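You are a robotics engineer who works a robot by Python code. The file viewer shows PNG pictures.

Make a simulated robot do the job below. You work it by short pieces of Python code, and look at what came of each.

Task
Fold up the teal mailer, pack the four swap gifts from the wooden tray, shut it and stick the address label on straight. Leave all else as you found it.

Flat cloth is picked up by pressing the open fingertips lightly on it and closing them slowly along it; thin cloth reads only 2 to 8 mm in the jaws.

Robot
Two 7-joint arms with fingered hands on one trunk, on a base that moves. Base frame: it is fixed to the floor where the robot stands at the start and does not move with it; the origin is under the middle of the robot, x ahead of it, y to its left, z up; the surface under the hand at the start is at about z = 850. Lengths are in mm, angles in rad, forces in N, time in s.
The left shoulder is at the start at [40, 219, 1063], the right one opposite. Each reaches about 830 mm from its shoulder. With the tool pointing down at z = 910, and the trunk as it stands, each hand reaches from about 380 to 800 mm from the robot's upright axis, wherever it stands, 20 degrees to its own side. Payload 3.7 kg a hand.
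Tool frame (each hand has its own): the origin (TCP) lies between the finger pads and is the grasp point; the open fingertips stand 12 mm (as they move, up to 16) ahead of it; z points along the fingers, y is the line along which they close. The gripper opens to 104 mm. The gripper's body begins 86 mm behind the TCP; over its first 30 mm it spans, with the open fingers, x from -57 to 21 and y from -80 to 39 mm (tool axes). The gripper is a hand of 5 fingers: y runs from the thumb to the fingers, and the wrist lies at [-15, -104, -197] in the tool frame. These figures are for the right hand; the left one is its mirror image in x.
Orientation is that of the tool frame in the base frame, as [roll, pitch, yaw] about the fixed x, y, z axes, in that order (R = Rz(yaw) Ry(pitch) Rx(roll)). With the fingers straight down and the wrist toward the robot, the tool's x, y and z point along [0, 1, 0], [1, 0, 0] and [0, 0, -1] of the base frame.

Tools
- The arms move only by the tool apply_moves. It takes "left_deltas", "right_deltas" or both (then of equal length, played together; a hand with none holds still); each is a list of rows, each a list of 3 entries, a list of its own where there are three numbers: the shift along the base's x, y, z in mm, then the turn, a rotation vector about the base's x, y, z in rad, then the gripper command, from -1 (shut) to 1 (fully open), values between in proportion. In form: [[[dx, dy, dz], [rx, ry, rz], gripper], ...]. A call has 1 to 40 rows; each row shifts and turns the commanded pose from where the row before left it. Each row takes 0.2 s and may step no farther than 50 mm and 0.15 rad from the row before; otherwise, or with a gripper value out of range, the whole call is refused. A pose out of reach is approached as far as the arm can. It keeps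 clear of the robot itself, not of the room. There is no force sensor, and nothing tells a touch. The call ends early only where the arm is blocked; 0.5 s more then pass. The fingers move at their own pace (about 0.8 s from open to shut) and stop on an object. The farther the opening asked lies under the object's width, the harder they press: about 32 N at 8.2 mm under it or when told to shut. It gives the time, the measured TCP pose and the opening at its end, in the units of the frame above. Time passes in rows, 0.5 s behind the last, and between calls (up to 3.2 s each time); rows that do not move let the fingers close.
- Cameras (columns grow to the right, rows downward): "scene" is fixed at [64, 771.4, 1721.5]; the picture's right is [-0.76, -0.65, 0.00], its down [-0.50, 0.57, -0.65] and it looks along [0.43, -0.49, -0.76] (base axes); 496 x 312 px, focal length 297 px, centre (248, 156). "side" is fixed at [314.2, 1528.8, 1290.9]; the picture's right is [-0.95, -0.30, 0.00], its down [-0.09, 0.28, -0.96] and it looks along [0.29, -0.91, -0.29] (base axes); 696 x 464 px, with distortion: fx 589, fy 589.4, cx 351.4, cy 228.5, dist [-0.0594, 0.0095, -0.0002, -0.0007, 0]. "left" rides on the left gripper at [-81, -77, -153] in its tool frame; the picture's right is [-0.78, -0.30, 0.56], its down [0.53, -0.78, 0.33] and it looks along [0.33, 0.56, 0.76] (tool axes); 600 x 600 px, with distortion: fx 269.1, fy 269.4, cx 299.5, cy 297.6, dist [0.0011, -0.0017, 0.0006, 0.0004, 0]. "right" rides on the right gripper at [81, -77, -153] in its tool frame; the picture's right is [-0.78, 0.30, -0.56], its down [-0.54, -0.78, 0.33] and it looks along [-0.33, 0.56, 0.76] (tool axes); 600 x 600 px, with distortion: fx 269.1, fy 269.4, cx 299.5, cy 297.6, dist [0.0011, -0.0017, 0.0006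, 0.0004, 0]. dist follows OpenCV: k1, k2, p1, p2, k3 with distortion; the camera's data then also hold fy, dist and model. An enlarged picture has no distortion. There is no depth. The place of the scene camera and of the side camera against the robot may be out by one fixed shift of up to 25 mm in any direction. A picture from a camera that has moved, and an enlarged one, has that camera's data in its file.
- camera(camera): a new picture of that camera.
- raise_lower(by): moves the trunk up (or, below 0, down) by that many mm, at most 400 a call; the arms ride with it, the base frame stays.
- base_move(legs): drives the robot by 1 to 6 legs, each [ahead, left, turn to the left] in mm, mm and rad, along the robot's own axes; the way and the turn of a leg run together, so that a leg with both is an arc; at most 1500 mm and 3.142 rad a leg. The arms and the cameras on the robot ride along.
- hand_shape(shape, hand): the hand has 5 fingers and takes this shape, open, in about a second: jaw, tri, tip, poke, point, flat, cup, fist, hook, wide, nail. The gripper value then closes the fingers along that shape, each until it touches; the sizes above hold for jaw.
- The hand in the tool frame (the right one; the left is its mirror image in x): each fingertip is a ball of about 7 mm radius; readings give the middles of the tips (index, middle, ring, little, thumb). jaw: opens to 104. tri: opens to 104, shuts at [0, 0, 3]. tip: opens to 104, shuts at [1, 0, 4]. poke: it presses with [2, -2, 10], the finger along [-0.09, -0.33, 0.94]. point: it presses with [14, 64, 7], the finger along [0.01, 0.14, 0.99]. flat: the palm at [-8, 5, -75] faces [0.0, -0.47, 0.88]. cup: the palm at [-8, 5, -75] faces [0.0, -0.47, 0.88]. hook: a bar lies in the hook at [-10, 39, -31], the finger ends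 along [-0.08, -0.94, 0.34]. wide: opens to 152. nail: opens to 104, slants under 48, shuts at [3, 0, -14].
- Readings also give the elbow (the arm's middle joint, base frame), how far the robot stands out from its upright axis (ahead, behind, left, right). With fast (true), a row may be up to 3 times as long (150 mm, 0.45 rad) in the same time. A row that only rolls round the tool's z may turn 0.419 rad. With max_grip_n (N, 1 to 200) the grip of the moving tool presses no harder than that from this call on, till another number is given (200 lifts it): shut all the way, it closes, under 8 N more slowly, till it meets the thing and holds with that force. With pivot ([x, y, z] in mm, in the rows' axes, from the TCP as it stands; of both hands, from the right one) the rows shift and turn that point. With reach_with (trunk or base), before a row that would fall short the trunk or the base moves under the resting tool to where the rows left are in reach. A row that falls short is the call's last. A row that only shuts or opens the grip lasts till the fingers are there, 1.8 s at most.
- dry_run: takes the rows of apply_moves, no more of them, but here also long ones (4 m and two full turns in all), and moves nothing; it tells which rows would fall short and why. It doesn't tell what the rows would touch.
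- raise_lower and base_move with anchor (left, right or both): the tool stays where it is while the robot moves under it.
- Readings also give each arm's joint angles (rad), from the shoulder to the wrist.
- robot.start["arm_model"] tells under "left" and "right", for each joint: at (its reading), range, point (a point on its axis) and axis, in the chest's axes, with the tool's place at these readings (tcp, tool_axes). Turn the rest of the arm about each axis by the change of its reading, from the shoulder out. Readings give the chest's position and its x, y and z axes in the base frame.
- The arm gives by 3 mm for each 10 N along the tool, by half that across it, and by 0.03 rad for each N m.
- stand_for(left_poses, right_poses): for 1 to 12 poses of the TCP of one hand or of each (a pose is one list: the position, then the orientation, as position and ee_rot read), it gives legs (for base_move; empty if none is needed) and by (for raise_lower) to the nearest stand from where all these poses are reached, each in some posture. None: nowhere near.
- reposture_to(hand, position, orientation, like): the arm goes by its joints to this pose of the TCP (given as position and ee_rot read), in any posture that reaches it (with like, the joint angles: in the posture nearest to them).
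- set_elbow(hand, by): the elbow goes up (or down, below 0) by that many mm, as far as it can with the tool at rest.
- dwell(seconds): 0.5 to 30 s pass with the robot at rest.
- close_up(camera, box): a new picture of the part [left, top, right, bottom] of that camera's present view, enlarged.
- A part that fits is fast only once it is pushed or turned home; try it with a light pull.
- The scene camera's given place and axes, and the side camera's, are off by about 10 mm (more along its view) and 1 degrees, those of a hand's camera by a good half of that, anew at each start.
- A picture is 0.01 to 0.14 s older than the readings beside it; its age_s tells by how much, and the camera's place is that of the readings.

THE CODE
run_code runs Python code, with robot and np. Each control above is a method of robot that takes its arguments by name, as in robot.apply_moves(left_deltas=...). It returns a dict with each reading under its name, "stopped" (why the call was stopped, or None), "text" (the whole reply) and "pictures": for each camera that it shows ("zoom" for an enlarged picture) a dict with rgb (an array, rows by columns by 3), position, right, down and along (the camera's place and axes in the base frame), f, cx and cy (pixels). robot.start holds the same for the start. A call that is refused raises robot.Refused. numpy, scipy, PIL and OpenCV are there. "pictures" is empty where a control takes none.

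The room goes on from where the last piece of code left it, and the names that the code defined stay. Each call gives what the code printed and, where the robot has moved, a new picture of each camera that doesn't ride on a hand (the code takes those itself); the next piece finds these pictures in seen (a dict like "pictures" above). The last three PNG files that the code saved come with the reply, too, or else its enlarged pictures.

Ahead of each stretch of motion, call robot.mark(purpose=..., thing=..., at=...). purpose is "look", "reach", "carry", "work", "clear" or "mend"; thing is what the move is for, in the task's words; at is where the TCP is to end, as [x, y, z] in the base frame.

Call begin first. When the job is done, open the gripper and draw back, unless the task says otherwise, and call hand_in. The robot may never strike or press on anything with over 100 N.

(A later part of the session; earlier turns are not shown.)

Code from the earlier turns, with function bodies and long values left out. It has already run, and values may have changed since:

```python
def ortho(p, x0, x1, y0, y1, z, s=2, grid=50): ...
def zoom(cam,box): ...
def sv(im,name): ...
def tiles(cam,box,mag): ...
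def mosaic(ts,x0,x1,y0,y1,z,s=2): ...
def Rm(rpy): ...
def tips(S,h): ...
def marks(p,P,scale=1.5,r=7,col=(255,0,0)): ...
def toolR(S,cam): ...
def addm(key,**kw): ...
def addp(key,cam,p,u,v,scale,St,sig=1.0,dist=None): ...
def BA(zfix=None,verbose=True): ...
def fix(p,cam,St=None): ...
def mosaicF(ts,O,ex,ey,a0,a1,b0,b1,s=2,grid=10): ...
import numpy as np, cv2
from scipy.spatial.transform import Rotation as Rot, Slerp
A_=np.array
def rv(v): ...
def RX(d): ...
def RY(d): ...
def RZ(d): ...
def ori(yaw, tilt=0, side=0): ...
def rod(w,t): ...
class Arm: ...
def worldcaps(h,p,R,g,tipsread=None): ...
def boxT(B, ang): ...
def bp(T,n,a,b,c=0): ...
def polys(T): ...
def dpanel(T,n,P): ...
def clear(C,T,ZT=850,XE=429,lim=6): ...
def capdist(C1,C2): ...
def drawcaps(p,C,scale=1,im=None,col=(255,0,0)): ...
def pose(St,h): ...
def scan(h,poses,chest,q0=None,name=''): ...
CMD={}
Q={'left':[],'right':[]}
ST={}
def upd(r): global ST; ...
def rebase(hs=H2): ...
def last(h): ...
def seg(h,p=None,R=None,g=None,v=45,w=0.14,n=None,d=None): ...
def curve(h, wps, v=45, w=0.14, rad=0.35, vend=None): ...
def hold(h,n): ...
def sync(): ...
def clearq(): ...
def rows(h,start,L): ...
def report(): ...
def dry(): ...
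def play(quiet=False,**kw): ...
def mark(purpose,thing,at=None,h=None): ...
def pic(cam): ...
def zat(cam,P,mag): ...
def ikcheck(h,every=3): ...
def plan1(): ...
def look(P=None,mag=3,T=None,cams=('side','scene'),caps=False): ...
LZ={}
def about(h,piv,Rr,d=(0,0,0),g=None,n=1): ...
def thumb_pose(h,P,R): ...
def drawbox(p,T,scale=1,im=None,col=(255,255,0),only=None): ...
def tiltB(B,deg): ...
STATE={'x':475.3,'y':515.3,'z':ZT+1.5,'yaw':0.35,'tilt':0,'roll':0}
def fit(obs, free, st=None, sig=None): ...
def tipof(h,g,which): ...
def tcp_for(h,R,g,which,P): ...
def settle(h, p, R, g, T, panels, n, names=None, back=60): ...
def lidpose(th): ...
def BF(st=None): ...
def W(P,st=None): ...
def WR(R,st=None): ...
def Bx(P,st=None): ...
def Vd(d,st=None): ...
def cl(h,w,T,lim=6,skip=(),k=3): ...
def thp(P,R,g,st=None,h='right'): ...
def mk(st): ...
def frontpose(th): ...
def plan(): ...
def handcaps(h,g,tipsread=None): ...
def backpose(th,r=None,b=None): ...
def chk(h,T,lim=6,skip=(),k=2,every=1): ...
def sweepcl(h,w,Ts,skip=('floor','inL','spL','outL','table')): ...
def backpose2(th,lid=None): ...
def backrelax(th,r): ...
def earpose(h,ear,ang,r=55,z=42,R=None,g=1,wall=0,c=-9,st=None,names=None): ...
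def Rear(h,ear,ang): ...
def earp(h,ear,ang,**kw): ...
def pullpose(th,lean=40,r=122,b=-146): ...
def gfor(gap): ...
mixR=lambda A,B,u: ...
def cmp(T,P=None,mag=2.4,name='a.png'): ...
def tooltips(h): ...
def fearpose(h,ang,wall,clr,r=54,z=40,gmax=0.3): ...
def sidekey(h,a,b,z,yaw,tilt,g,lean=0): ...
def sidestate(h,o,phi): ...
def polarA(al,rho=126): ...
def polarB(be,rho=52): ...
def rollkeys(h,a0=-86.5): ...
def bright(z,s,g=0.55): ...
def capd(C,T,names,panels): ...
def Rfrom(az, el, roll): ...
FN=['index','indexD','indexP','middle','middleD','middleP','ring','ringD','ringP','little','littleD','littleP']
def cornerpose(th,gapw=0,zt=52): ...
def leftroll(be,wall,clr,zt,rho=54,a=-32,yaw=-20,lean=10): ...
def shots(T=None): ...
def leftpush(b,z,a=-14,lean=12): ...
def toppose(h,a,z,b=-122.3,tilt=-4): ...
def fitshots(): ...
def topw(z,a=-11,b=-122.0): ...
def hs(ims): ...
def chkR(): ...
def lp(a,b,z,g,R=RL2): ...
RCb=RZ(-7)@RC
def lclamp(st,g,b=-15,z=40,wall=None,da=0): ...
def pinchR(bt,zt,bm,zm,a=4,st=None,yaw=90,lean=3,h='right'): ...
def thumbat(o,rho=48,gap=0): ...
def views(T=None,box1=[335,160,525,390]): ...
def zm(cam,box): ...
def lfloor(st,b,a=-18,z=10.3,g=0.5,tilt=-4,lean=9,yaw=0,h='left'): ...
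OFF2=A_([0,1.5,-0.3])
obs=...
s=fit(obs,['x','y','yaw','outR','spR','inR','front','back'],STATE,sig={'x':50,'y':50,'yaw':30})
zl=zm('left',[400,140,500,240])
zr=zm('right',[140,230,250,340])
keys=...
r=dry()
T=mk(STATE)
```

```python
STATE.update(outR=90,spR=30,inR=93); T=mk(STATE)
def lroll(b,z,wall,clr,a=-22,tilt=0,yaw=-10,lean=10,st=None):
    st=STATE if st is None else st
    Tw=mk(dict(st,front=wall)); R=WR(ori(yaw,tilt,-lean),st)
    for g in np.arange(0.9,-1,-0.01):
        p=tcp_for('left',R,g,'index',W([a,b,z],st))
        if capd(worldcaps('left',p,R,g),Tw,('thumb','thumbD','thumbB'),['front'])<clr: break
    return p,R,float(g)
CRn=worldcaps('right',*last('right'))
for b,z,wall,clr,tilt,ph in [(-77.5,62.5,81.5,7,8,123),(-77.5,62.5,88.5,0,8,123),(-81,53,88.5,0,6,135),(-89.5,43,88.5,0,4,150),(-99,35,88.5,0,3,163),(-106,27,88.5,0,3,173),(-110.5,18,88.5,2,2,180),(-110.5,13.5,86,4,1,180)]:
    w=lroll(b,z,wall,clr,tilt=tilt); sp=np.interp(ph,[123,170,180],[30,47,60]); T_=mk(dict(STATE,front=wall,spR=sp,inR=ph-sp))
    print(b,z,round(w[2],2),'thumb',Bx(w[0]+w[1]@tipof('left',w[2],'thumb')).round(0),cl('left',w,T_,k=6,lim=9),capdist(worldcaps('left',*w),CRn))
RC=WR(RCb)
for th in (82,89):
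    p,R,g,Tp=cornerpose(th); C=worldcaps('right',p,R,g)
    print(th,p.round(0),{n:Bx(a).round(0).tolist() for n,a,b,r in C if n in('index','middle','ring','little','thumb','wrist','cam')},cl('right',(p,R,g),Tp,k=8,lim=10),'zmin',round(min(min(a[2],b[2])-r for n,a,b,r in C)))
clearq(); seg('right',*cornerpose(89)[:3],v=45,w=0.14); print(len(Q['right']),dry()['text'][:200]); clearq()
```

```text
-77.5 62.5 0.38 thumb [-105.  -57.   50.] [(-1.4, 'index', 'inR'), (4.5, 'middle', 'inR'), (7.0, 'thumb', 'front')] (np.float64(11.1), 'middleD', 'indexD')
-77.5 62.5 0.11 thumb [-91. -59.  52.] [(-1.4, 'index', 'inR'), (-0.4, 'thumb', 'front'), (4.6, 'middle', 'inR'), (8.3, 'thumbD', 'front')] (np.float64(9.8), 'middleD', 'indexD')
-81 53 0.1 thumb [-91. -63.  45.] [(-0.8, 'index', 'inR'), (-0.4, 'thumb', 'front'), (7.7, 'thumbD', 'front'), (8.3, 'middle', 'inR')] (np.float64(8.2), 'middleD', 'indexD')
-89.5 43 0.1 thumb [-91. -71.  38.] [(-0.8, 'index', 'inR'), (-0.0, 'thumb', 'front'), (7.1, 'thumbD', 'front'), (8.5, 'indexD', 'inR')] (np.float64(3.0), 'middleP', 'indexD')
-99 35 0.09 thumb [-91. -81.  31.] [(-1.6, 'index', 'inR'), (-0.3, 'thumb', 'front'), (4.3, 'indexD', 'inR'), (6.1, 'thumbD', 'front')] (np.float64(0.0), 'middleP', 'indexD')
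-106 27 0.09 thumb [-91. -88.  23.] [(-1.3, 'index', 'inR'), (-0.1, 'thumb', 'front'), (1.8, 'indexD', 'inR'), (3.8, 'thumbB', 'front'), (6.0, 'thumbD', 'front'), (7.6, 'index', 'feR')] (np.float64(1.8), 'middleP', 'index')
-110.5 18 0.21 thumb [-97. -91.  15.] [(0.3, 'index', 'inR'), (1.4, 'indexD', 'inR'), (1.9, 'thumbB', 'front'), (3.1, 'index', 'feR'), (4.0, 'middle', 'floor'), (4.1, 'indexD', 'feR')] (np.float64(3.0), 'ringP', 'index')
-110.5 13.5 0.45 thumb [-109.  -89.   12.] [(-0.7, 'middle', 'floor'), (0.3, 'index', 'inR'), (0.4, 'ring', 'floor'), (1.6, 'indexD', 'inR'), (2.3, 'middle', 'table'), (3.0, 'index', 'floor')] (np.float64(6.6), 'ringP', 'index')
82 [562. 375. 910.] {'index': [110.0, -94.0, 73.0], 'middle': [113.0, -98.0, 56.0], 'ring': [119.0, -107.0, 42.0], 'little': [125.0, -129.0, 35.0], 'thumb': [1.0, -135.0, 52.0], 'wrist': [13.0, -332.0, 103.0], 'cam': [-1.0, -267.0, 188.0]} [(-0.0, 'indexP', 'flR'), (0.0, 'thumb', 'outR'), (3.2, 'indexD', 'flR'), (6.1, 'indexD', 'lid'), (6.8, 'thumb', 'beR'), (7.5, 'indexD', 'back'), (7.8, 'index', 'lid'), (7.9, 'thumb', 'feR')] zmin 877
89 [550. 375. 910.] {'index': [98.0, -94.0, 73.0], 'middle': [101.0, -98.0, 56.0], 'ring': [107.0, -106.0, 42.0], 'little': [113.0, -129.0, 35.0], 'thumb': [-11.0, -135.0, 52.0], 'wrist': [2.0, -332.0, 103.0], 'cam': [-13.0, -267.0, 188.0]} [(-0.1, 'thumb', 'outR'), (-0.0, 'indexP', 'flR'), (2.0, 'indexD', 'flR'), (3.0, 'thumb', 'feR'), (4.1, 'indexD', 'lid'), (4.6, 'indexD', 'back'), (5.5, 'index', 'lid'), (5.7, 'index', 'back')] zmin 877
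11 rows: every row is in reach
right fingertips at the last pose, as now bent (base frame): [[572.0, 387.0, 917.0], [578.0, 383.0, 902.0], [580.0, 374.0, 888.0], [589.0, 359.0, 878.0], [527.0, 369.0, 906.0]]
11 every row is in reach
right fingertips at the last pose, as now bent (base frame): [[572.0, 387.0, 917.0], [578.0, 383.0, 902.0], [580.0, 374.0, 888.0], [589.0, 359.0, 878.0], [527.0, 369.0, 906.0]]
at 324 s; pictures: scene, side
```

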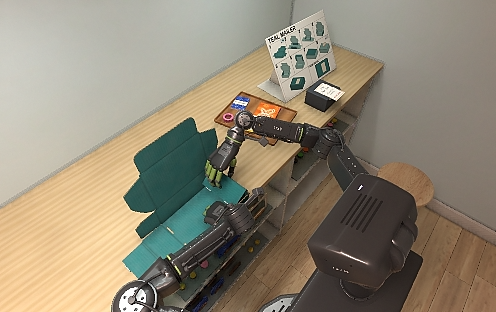

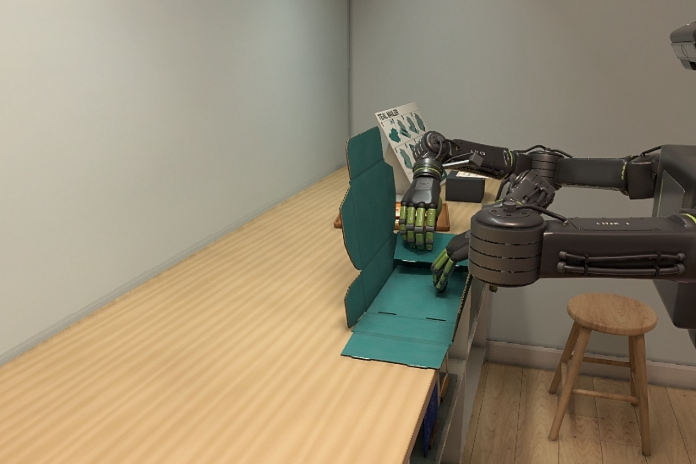

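```python
clearq()
pL,RL,gL=last('left')
wk=lroll(-78,62.5,81.5,8,a=-24,tilt=8); wk0=lroll(-70,78,81.5,8,a=-26,tilt=8); wk0=(tcp_for('left',wk[1],wk[2],'index',W([-26,-72,75])),wk[1],wk[2])
OFFL=A_([0,1.5,0])
curve('left',[(pL+A_([0,0,30]),RL,gL),(tcp_for('left',wk[1],wk[2],'index',W([-29,-38,72])),mixR(RL,wk[1],0.7),wk[2]),(wk0[0]+OFFL,wk0[1],wk0[2])],v=24)
seg('left',wk[0]+OFFL,wk[1],wk[2],n=2); hold('left',1)
chk('left',T,k=3,lim=10)
print([round(float(capdist(worldcaps('left',*a),CRn)[0])) for a in Q['left']])
r=dry(); assert 'every row' in r['text']
mark('reach','inner wall on the right: take it over',h='left'); play(max_grip_n=6)
views(T,[370,190,500,320]); print(Bx(tips(ST,'left')).round(1));print(Bx(tips(ST,'right')).round(1))
```

```text
0 [421. 478. 882.] 0.5 zmin 866 []
1 [428. 472. 903.] 0.43 zmin 891 []
2 [436. 458. 919.] 0.36 zmin 905 []
3 [438. 435. 921.] 0.36 zmin 905 [(8.1, 'thumb', 'front')]
4 [439. 432. 915.] 0.36 zmin 899 [(6.1, 'index', 'inR'), (8.0, 'thumb', 'front')]
5 [440. 429. 908.] 0.36 zmin 893 [(-0.8, 'index', 'inR'), (5.0, 'middle', 'inR'), (8.0, 'thumb', 'front')]
6 [440. 429. 908.] 0.36 zmin 893 [(-0.8, 'index', 'inR'), (5.0, 'middle', 'inR'), (8.0, 'thumb', 'front')]
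[58, 46, 30, 17, 15, 13, 13]
7 rows: every row is in reach
left fingertips at the last pose, as now bent (base frame): [[485.0, 413.0, 913.0], [489.0, 430.0, 910.0], [491.0, 446.0, 911.0], [494.0, 464.0, 922.0], [395.0, 435.0, 900.0]]
l at [441.1 426.4 908.7] off [ 0.6 -2.2  0.4] [ 0.2  0.2 -0. ] w 71.2 q [ 1.63  0.26 -1.54  2.02  0.85 -1.45  1.67] elb [349.2, 790.4, 1078.2]
r at [518.2 383.7 911.6] off [ 0.7 -2.9  1.2] [0.2 0.1 0. ] w 40.2 q [ 1.39  0.7  -1.18  1.35 -1.06  1.35  2.19] elb [297.5, 96.5, 1020.5]
t 326.2 stopped None chest [4.3, 502.2, 1060.4]
[[ -23.9  -79.    62.3]
 [ -18.9  -62.9   59.3]
 [ -17.3  -47.1   60.5]
 [ -14.2  -29.1   70. ]
 [-105.1  -58.    49.4]]
[[   6.8  -79.1   63.3]
 [  22.9  -78.3   62.3]
 [  40.   -83.6   65.2]
 [  56.1  -83.4   76.6]
 [  12.1 -133.7   54.2]]
at 326 s; pictures: scene, side, a.png, b.png
```

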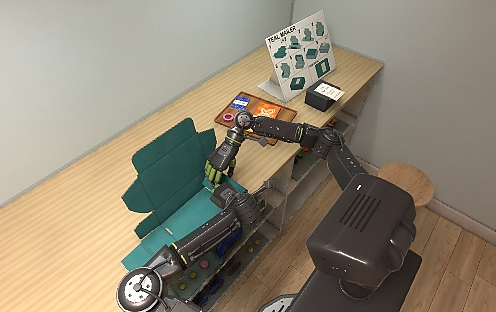

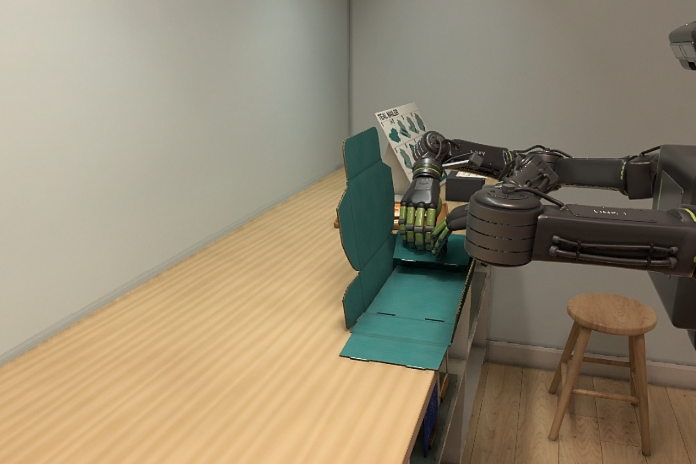

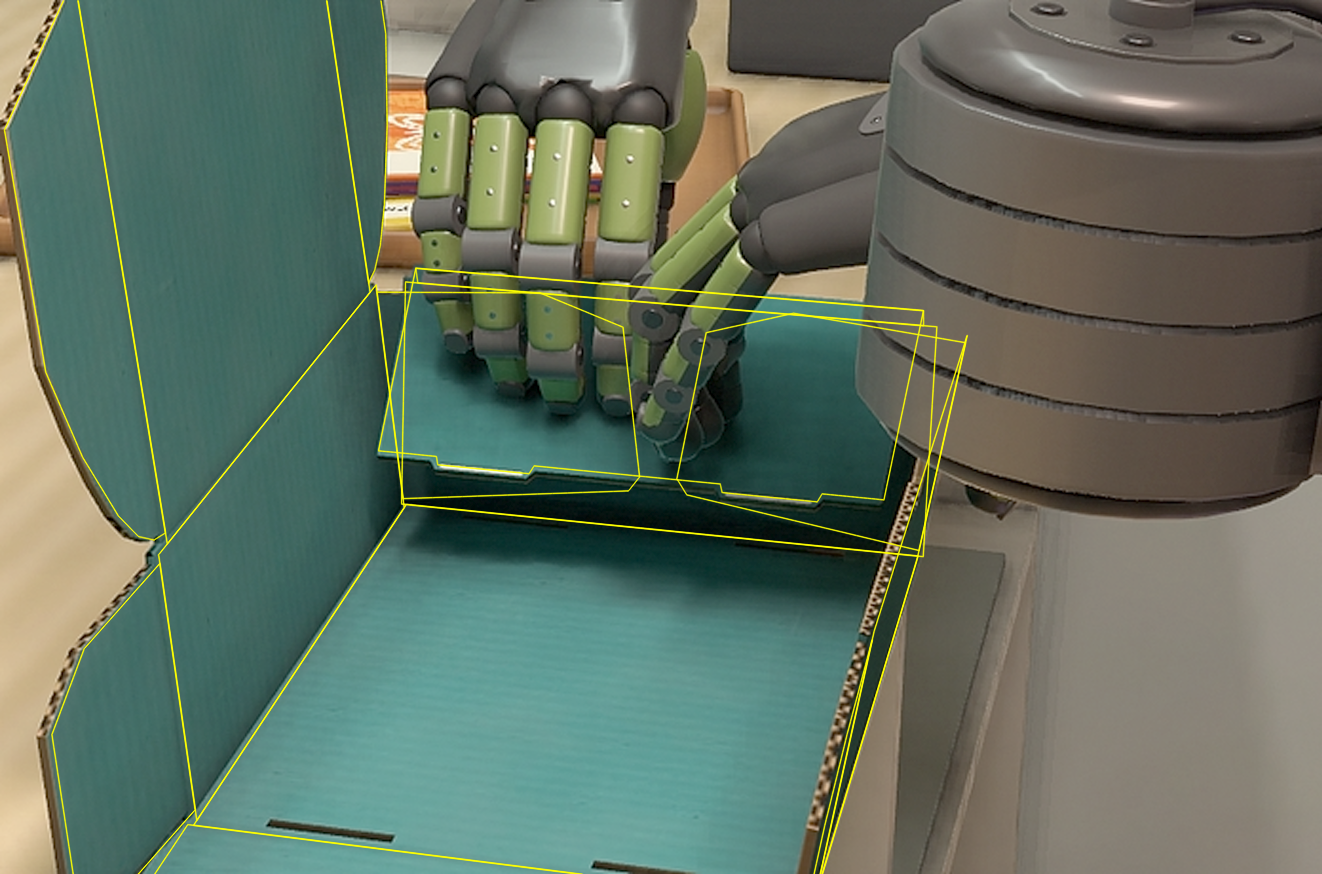

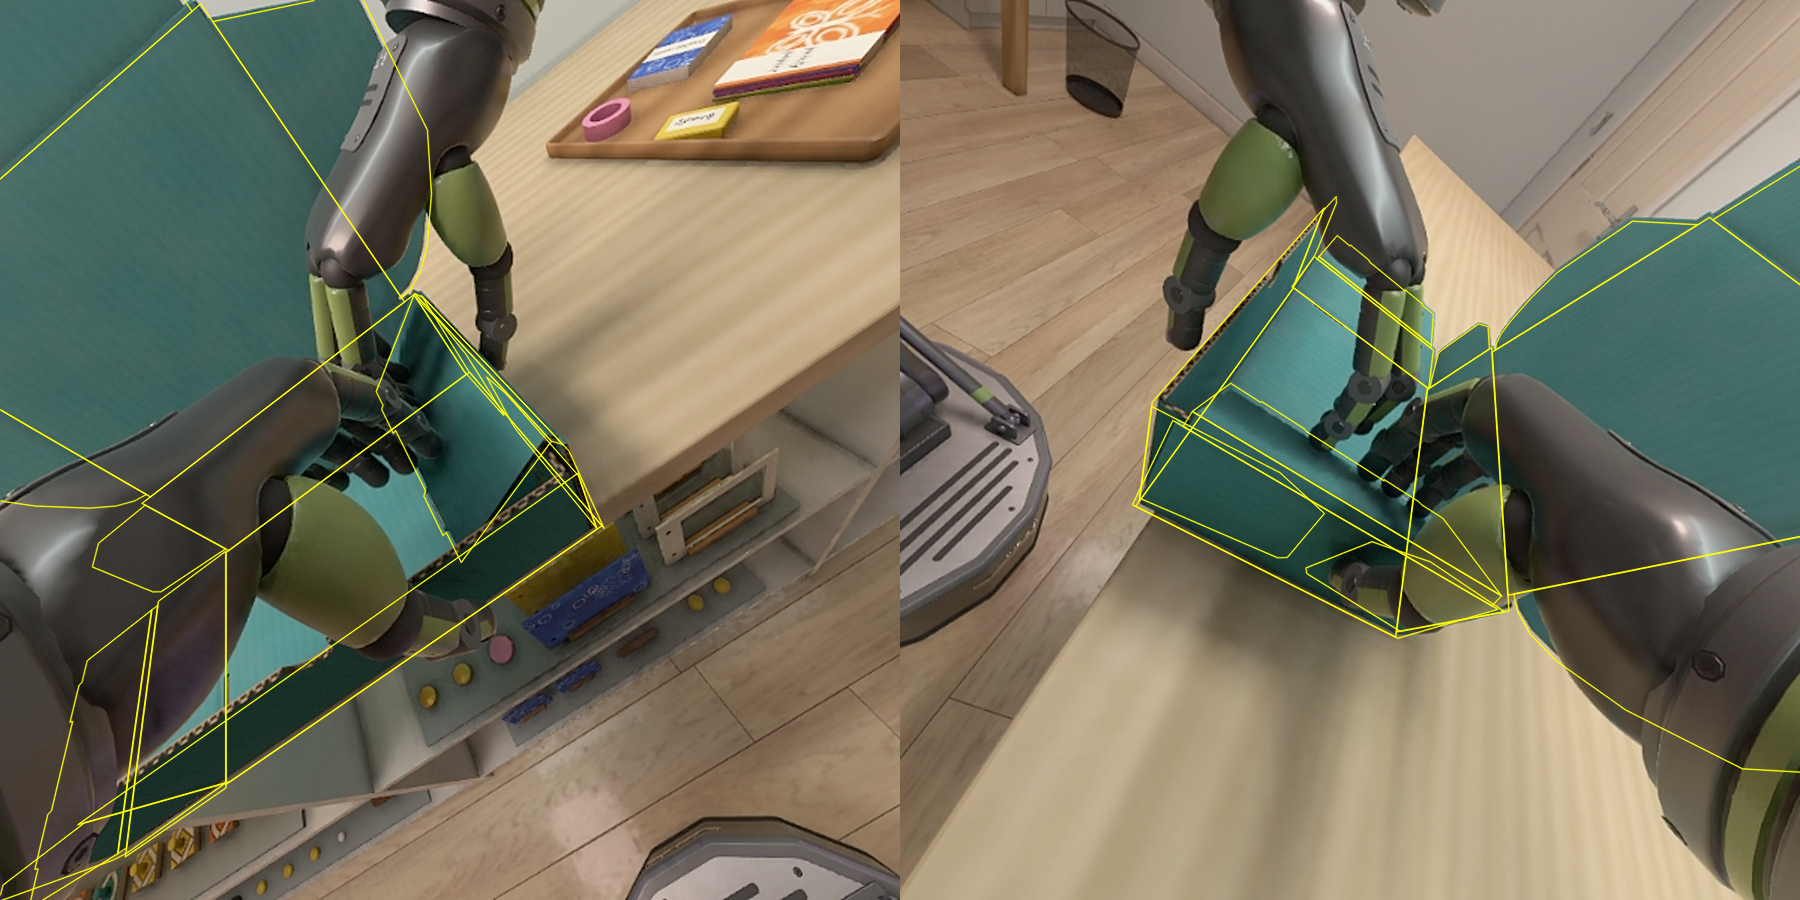

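```python
STATE.update(x=505.3,y=493.7,yaw=0.2); T=mk(STATE); RC=WR(RCb)
def corner2(th,at=8,gapw=0,zt=52,clr=0,R=None):
    R=RC if R is None else R
    Tp=mk(dict(STATE,back=th,lid=0,flR=0,outR=90))
    for g in np.arange(1,-1,-0.01):
        p=tcp_for('right',R,g,'thumb',W([at,-134.7-gapw,zt]))
        if capd(worldcaps('right',p,R,g),Tp,FN,['flR','lid','back'])<clr: break
    return p,R,float(g)
print(FN)
for th in (80,82,86,89):
    w=corner2(th); Tp=mk(dict(STATE,back=th,lid=0,flR=0,outR=90)); print(th,round(w[2],2),cl('right',w,Tp,k=8,lim=10))
clearq()
w1=pinchR(-148,52,-88,100,a=6)
wc=(tcp_for('right',RC,1,'thumb',W([10,-134.7,52])),RC,1.0)
w2=(w1[0]+Vd([0,-62,8]),mixR(w1[1],RC,0.3),0.9)
w3=(wc[0]+Vd([-4,-95,12]),mixR(w1[1],RC,0.75),1.0)
w4=(wc[0]+Vd([8,-62,0]),RC,1.0)
w5=(wc[0]+Vd([2,-16,0]),RC,1.0)
seg('right',*w1,n=2); curve('right',[w2,w3,w4,w5],v=24,w=0.14,vend=12)
Tq=mk(dict(STATE,outR=83,spR=25,inR=100,back=81))
chk('right',Tq,k=3,lim=15)
CLn=worldcaps('left',*last('left')); print([round(float(capdist(worldcaps('right',*a),CLn)[0])) for a in Q['right']])
print(dry()['text'][:200])
```

```text
['index', 'indexD', 'indexP', 'middle', 'middleD', 'middleP', 'ring', 'ringD', 'ringP', 'little', 'littleD', 'littleP']
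80 0.79 [(-0.0, 'indexP', 'flR'), (-0.0, 'thumb', 'outR'), (2.6, 'indexD', 'flR'), (3.7, 'thumb', 'beR'), (3.9, 'indexD', 'lid'), (4.0, 'index', 'back'), (4.1, 'index', 'lid'), (4.9, 'indexD', 'back')]
82 0.65 [(-0.1, 'index', 'back'), (-0.0, 'thumb', 'outR'), (0.6, 'indexP', 'flR'), (1.0, 'index', 'lid'), (1.7, 'indexD', 'flR'), (1.7, 'indexD', 'lid'), (2.0, 'indexD', 'back'), (2.4, 'index', 'flR')]
86 0.54 [(-0.4, 'index', 'back'), (-0.0, 'thumb', 'outR'), (1.8, 'index', 'lid'), (2.9, 'indexD', 'back'), (3.1, 'indexD', 'flR'), (3.1, 'indexD', 'lid'), (3.1, 'thumb', 'beR'), (3.6, 'index', 'flR')]
89 0.47 [(-0.2, 'index', 'back'), (0.0, 'thumb', 'outR'), (2.8, 'index', 'lid'), (3.1, 'thumb', 'beR'), (3.8, 'middle', 'back'), (4.0, 'indexD', 'back'), (4.5, 'indexD', 'lid'), (4.6, 'indexD', 'flR')]
0 [518. 380. 919.] 0.02 zmin 895 [(2.1, 'thumb', 'outR'), (11.6, 'thumb', 'beR'), (13.0, 'middle', 'inR')]
1 [518. 374. 928.] 0.2 zmin 894 [(7.0, 'thumb', 'outR')]
2 [518. 353. 931.] 0.44 zmin 893 []
3 [518. 332. 934.] 0.67 zmin 892 []
4 [522. 315. 934.] 0.84 zmin 891 [(13.0, 'little', 'flR'), (13.3, 'littleD', 'flR')]
5 [530. 305. 933.] 0.92 zmin 890 [(8.6, 'little', 'flR'), (11.7, 'ringD', 'flR'), (12.7, 'ring', 'flR')]
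6 [541. 298. 930.] 0.95 zmin 890 [(9.0, 'ring', 'flR'), (11.5, 'ringD', 'flR'), (12.2, 'middleD', 'flR')]
7 [552. 291. 926.] 0.97 zmin 890 [(11.2, 'index', 'flR'), (11.4, 'middle', 'flR'), (14.9, 'middleD', 'flR')]
8 [563. 286. 923.] 0.99 zmin 891 [(10.7, 'index', 'flR')]
9 [571. 290. 919.] 1.0 zmin 892 []
10 [576. 303. 914.] 1.0 zmin 888 []
11 [578. 323. 910.] 1.0 zmin 877 []
12 [576. 345. 910.] 1.0 zmin 877 []
13 [574. 360. 910.] 1.0 zmin 877 [(9.7, 'thumb', 'outR'), (12.5, 'indexP', 'flR'), (13.5, 'indexD', 'flR')]
[15, 22, 37, 55, 74, 92, 109, 126, 143, 140, 125, 103, 81, 67]
14 rows: every row is in reach
right fingertips at the last pose, as now bent (base frame): [[598.0, 373.0, 918.0], [602.0, 368.0, 902.0], [603.0, 358.0, 889.0], [612.0, 343.0, 878.0], [548.0, 352.0, 906.0]]
every row is in reach
right fingertips at the last pose, as now bent (base frame): [[598.0, 373.0, 918.0], [602.0, 368.0, 902.0], [603.0, 358.0, 889.0], [612.0, 343.0, 878.0], [548.0, 352.0, 906.0]]
at 326 s; pictures: scene, side
```

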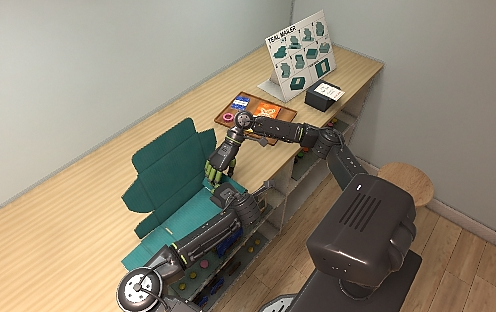

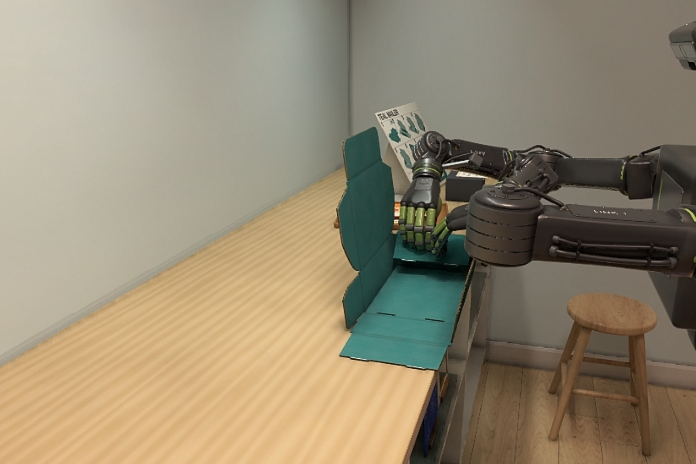

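```python
mark('reach','back wall and outer wall at the right back corner',h='right'); play(max_grip_n=14)
views(T,[370,190,500,320]); print(Bx(tips(ST,'left')).round(1));print(Bx(tips(ST,'right')).round(1))
```

```text
Traceback (most recent call last):
  File "code173", line 1, in <module>
    mark('reach','back wall and outer wall at the right back corner',h='right'); play(max_grip_n=14)
                                                                                 ~~~~^^^^^^^^^^^^^^^
Refused: row 1 steps farther than a row can; nothing moved
at 326 s; pictures: scene, side
```

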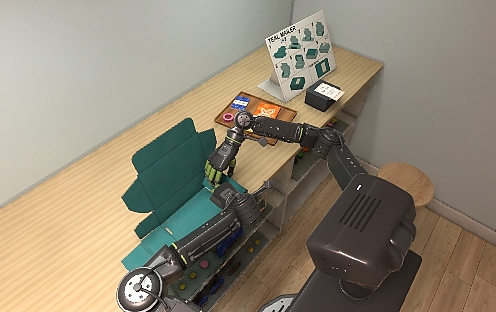

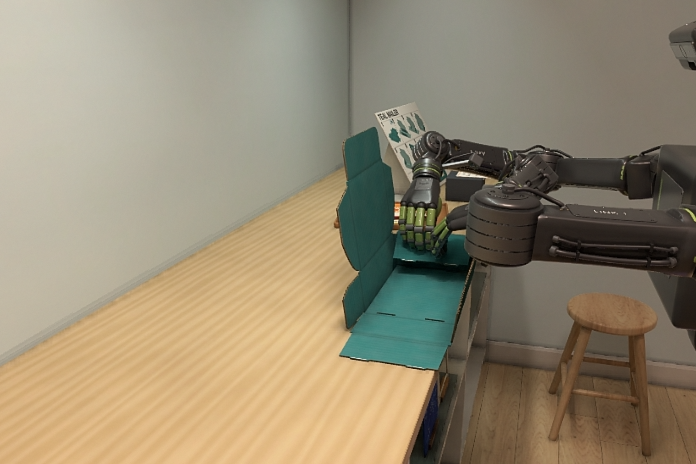

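```python
clearq()
seg('right',*w1,v=20,w=0.14); curve('right',[w2,w3,w4,w5],v=24,w=0.14,vend=12)
def steps(h):
    P=[CMD[h]]+Q[h]
    return max(np.linalg.norm(b[0]-a[0]) for a,b in zip(P,P[1:])), max(np.linalg.norm(Rot.from_matrix(b[1]@a[1].T).as_rotvec()) for a,b in zip(P,P[1:]))
print(len(Q['right']),steps('right'))
mark('reach','back wall and outer wall at the right back corner',h='right'); play(max_grip_n=14)
views(T,[370,190,500,320]); print(Bx(tips(ST,'left')).round(1));print(Bx(tips(ST,'right')).round(1))
```

```text
16 (np.float64(22.883509121605556), np.float64(0.13607216854259827))
l at [441.1 426.6 908.7] off [ 0.6 -2.   0.4] [0.2 0.2 0. ] w 70.8 q [ 1.63  0.26 -1.54  2.02  0.85 -1.45  1.67] elb [349.2, 790.4, 1078.2]
r at [573.8 359.8 910.9] off [ 0.2 -0.7  1. ] [ 0.3 -0.  -0.1] w 98.4 q [ 1.11  0.86 -1.15  1.27 -0.55  0.84  2.95] elb [248.4, 56.5, 970.7]
t 330.4 stopped None chest [4.3, 502.0, 1060.4]
[[ -24.4  -80.5   62.3]
 [ -19.5  -64.4   59.3]
 [ -18.   -48.6   60.5]
 [ -15.   -30.6   70. ]
 [-105.8  -60.1   49.4]]
[[ 120.4 -110.6   74.1]
 [ 124.7 -114.1   58.1]
 [ 131.  -123.5   44. ]
 [ 136.8 -145.2   36.2]
 [  12.1 -151.4   52.7]]
at 330 s; pictures: scene, side, a.png, b.png
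```

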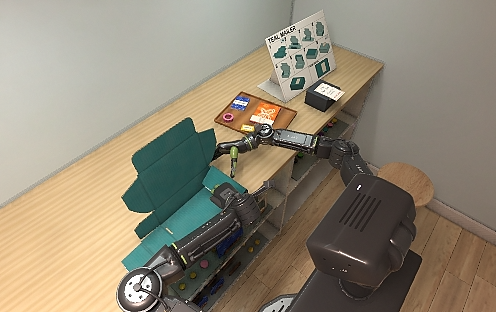

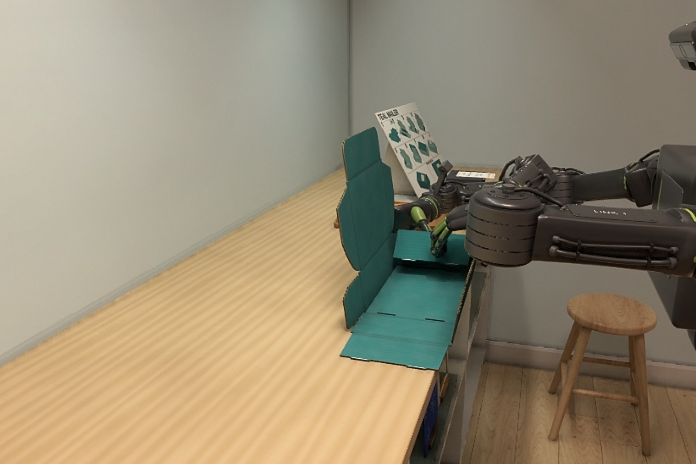

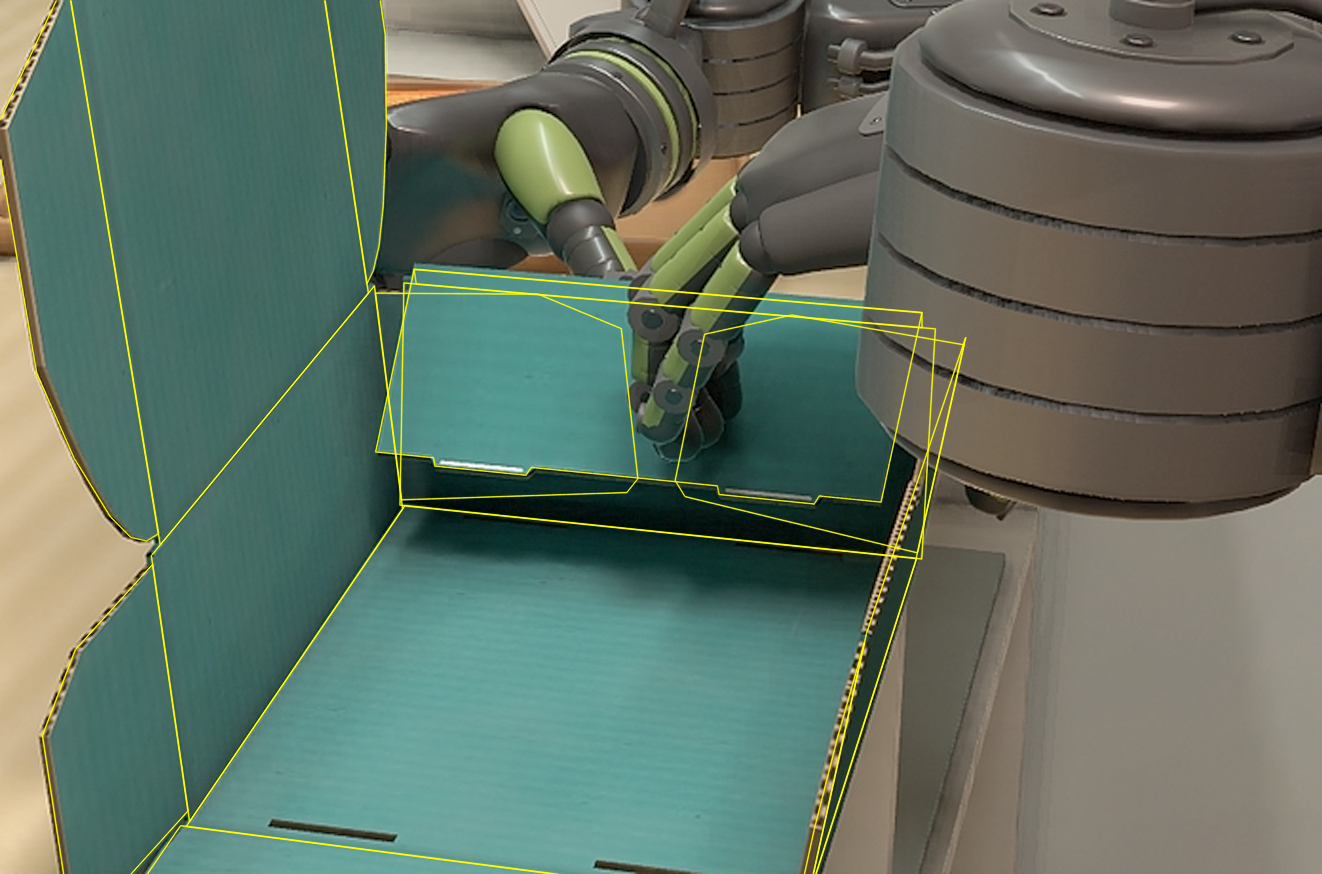

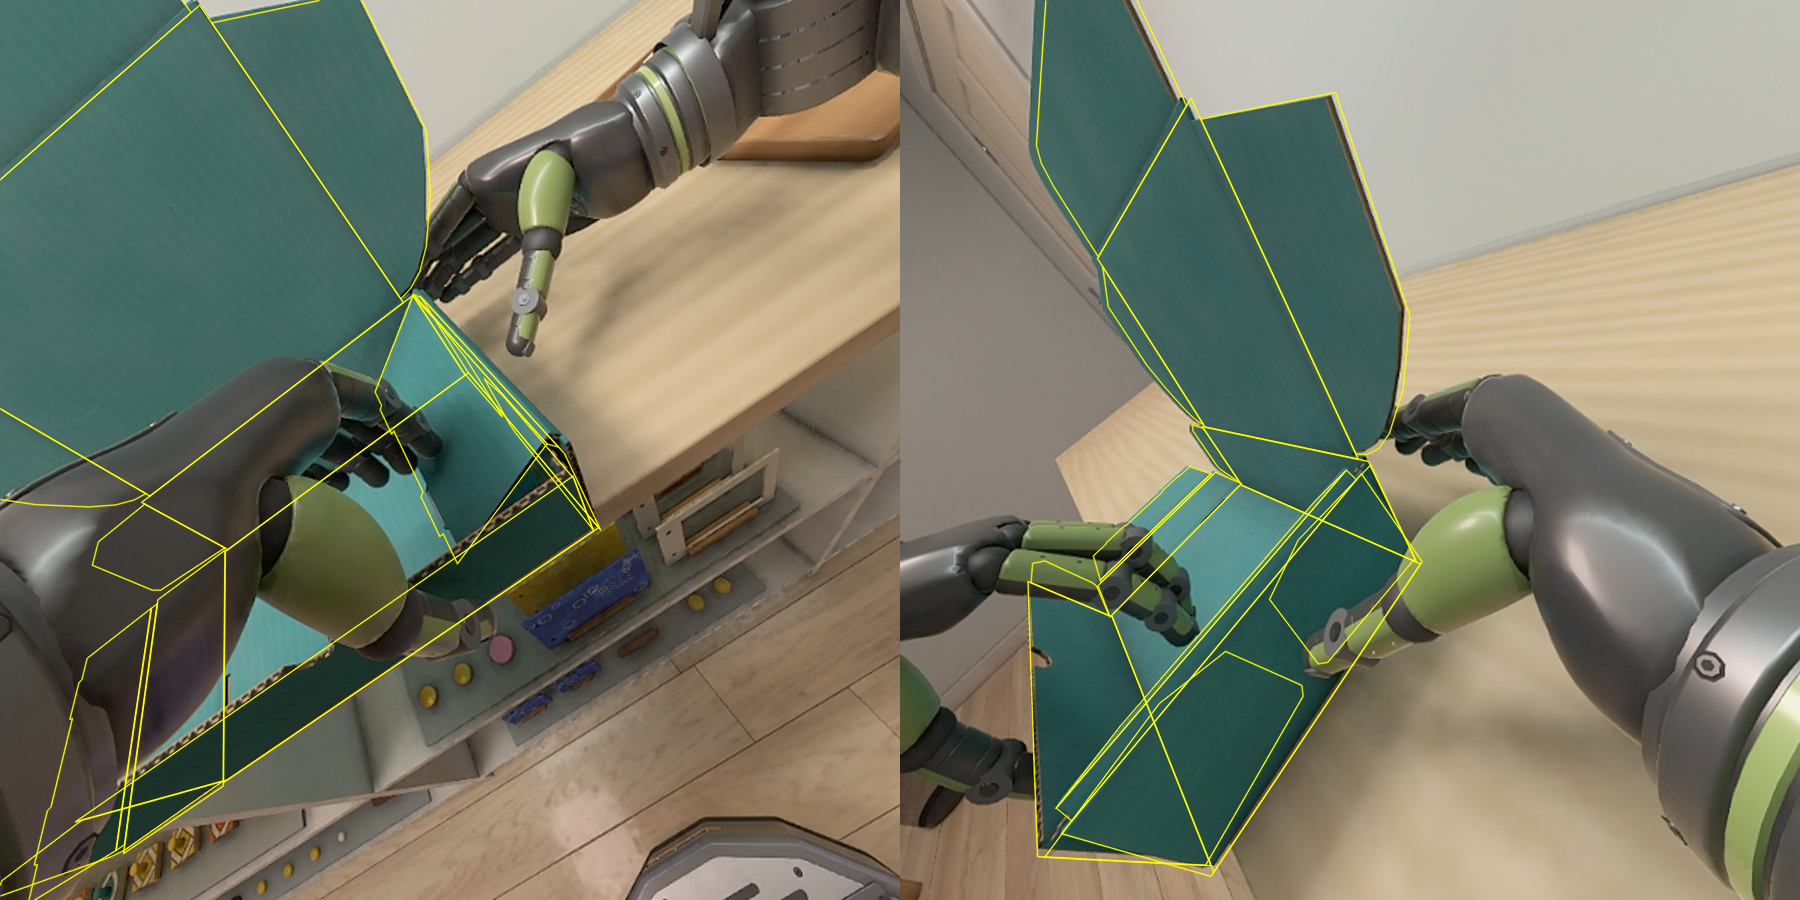

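```python
STATE.update(y=493.0); clearq()
OR=A_([0,0.7,-0.8]); OL=A_([-0.5,2,-0.3])
def addo(w,o): return (w[0]+o,w[1],w[2])
seg('right',tcp_for('right',RC,1,'thumb',W([8,-141,52]))+OR,RC,1.0,n=1)
for th,at,gw,clr in [(82,1,3,1),(83.5,-3,1,0),(86,-4,0,0),(88.5,-4,0,0)]:
    w=corner2(th,at,gw,clr=clr); seg('right',*addo(w,OR),n=1); print(round(w[2],2),cl('right',w,mk(dict(STATE,back=th,lid=0)),k=4))
hold('left',1)
for wall,clr,a_ in [(81.5,4,-23),(83,0,-21),(86,0,-19.5),(88.5,0,-18)]:
    w=lroll(-79.5,62.3,wall,clr,a=a_,tilt=8); seg('left',*addo(w,OL),n=1); print(round(w[2],2))
hold('left',1); hold('right',1)
print(steps('left'),steps('right'))
r=dry(); assert 'every row' in r['text']
mark('work','front and back walls: hold them upright',h='right'); play()
STATE.update(front=88.5,back=88.5,lid=0); T=mk(STATE)
views(T,[370,190,500,320]); print(Bx(tips(ST,'left')).round(1));print(Bx(tips(ST,'right')).round(1))
```

```text
0.98 [(0.8, 'indexP', 'flR'), (3.0, 'indexD', 'flR'), (3.0, 'thumb', 'outR')]
1.0 [(-0.7, 'indexP', 'flR'), (1.0, 'thumb', 'outR'), (1.8, 'indexD', 'flR'), (4.8, 'indexD', 'lid')]
0.86 [(-0.3, 'indexP', 'flR'), (-0.0, 'thumb', 'outR'), (1.5, 'indexD', 'flR'), (2.7, 'indexD', 'lid')]
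0.73 [(-0.3, 'index', 'back'), (-0.0, 'thumb', 'outR'), (1.0, 'indexP', 'flR'), (1.3, 'index', 'lid')]
0.3
0.23
0.21
0.19
(np.float64(3.794545840232051), np.float64(0.005668904388365773)) (np.float64(10.522832318344753), np.float64(0.0))
6 rows: every row is in reach
left fingertips at the last pose, as now bent (base frame): [[491.0, 413.0, 912.0], [495.0, 430.0, 910.0], [498.0, 446.0, 911.0], [500.0, 464.0, 921.0], [409.0, 434.0, 901.0]]
right fingertips at the last pose, as now bent (base frame): [[603.0, 395.0, 921.0], [608.0, 392.0, 905.0], [614.0, 383.0, 891.0], [619.0, 361.0, 883.0], [495.0, 355.0, 900.0]]
l at [449.5 426.6 910.5] off [-1.3 -1.7  2. ] [0.2 0.2 0.3] w 61.4 q [ 1.63  0.26 -1.54  1.98  0.85 -1.43  1.64] elb [349.2, 790.4, 1078.2]
r at [551.7 370.8 909. ] off [ 0.6 -3.2  0.8] [ 0.2  0.3 -0.1] w 89.9 q [ 1.12  0.92 -1.23  1.41 -0.49  0.75  2.94] elb [235.5, 43.9, 977.7]
t 332.2 stopped None chest [4.2, 501.8, 1060.9]
[[-19.7 -79.5  63.2]
 [-16.5 -62.7  60.2]
 [-12.5 -47.1  62.1]
 [ -8.5 -29.5  70.7]
 [-93.9 -60.9  52.9]]
[[  91.2 -100.    70.2]
 [  95.7 -105.6   54.7]
 [  97.3 -115.2   40.7]
 [ 107.1 -133.1   32. ]
 [   3.9 -132.7   51.8]]
at 332 s; pictures: scene, side, a.png, b.png
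```

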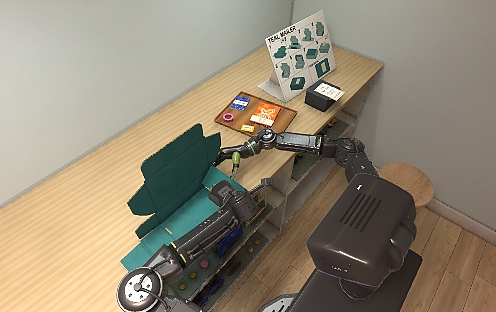

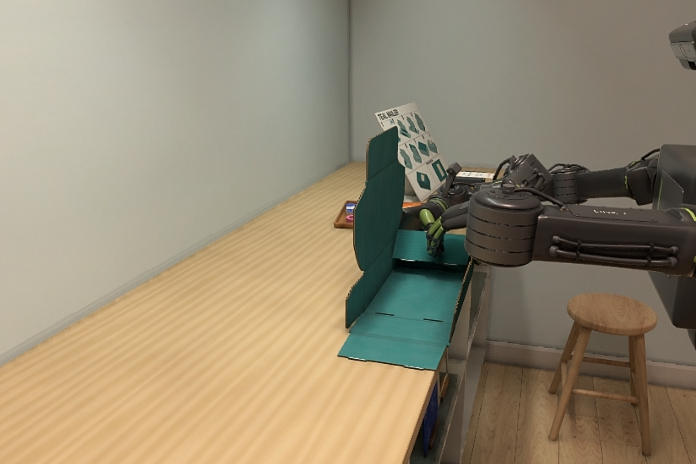

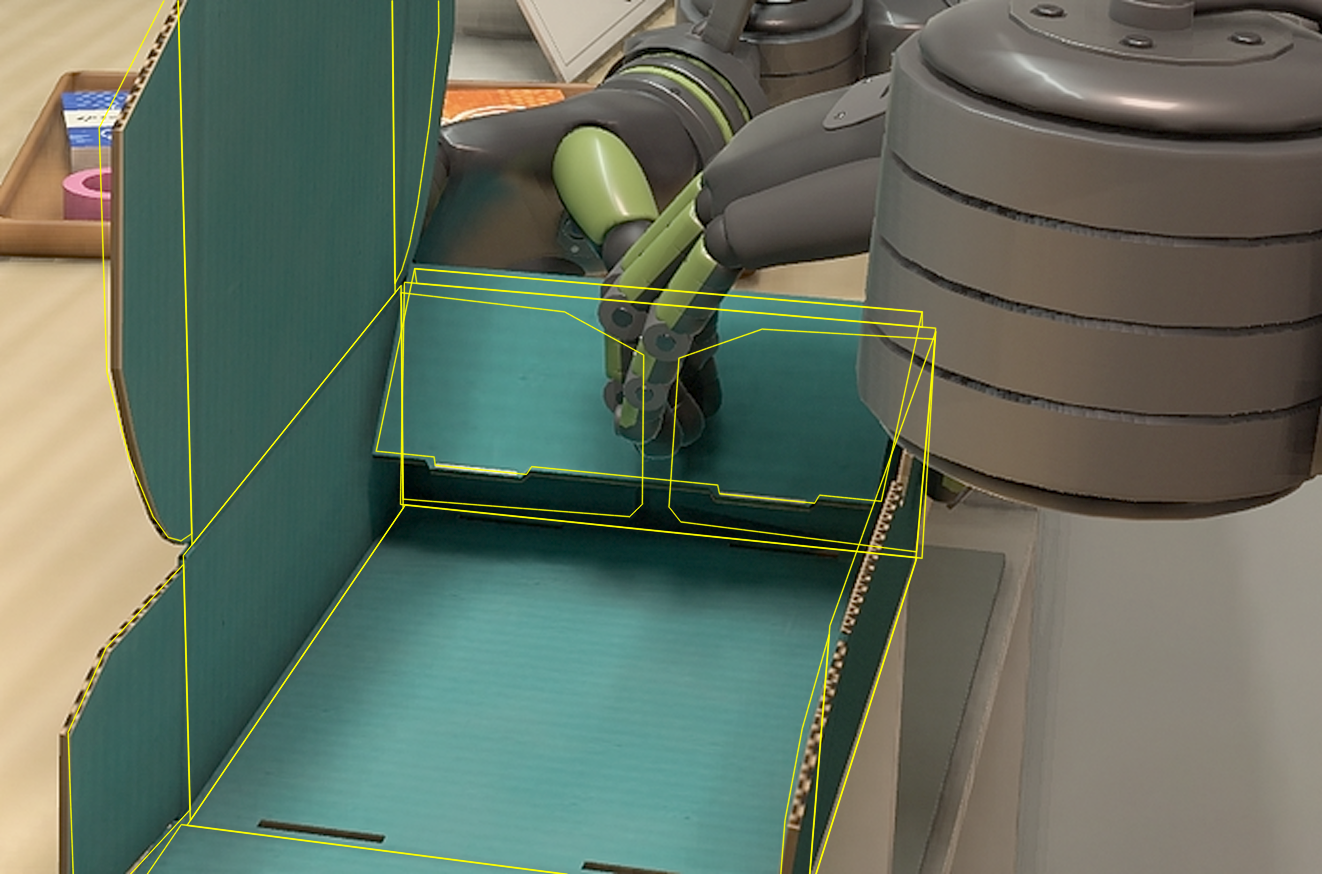

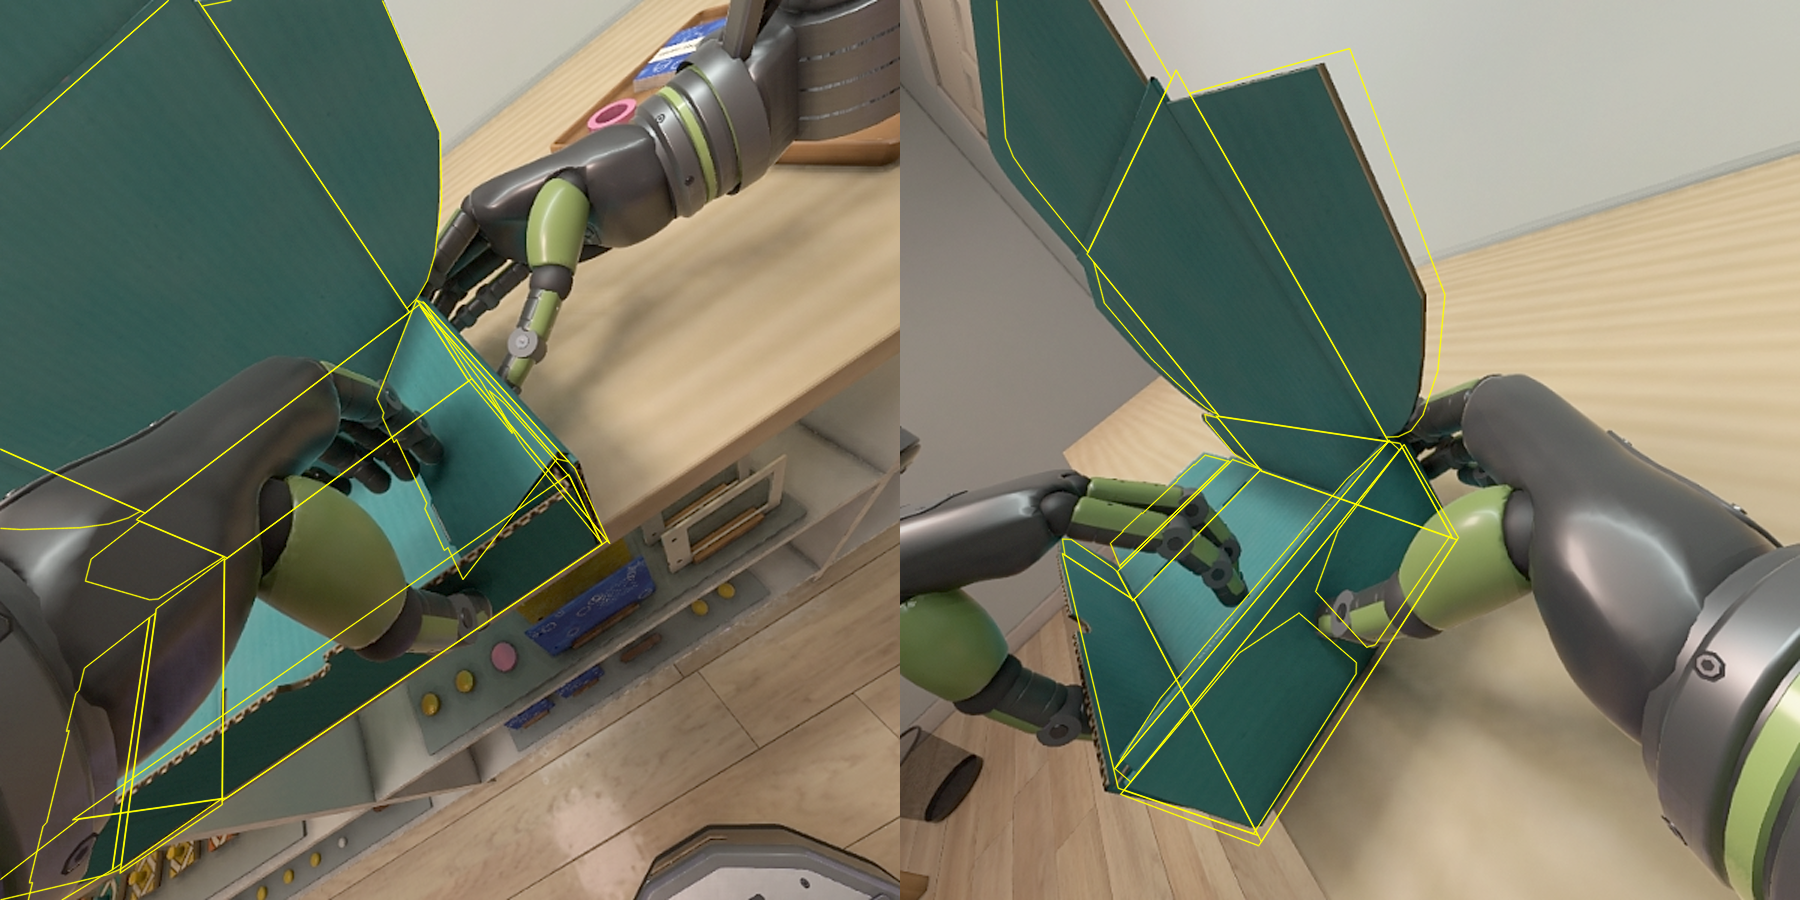

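```python
zl=zm('left',[330,270,430,370]); zr=zm('right',[110,470,260,580]); LZ['z6']=(zl,1.4); LZ['z7']=(zr,1.4)
sv(hs([bright(zl,1.4,0.55),bright(zr,1.4,0.55)]),'a.png')
```

```text
at 332 s; pictures: a.png
```

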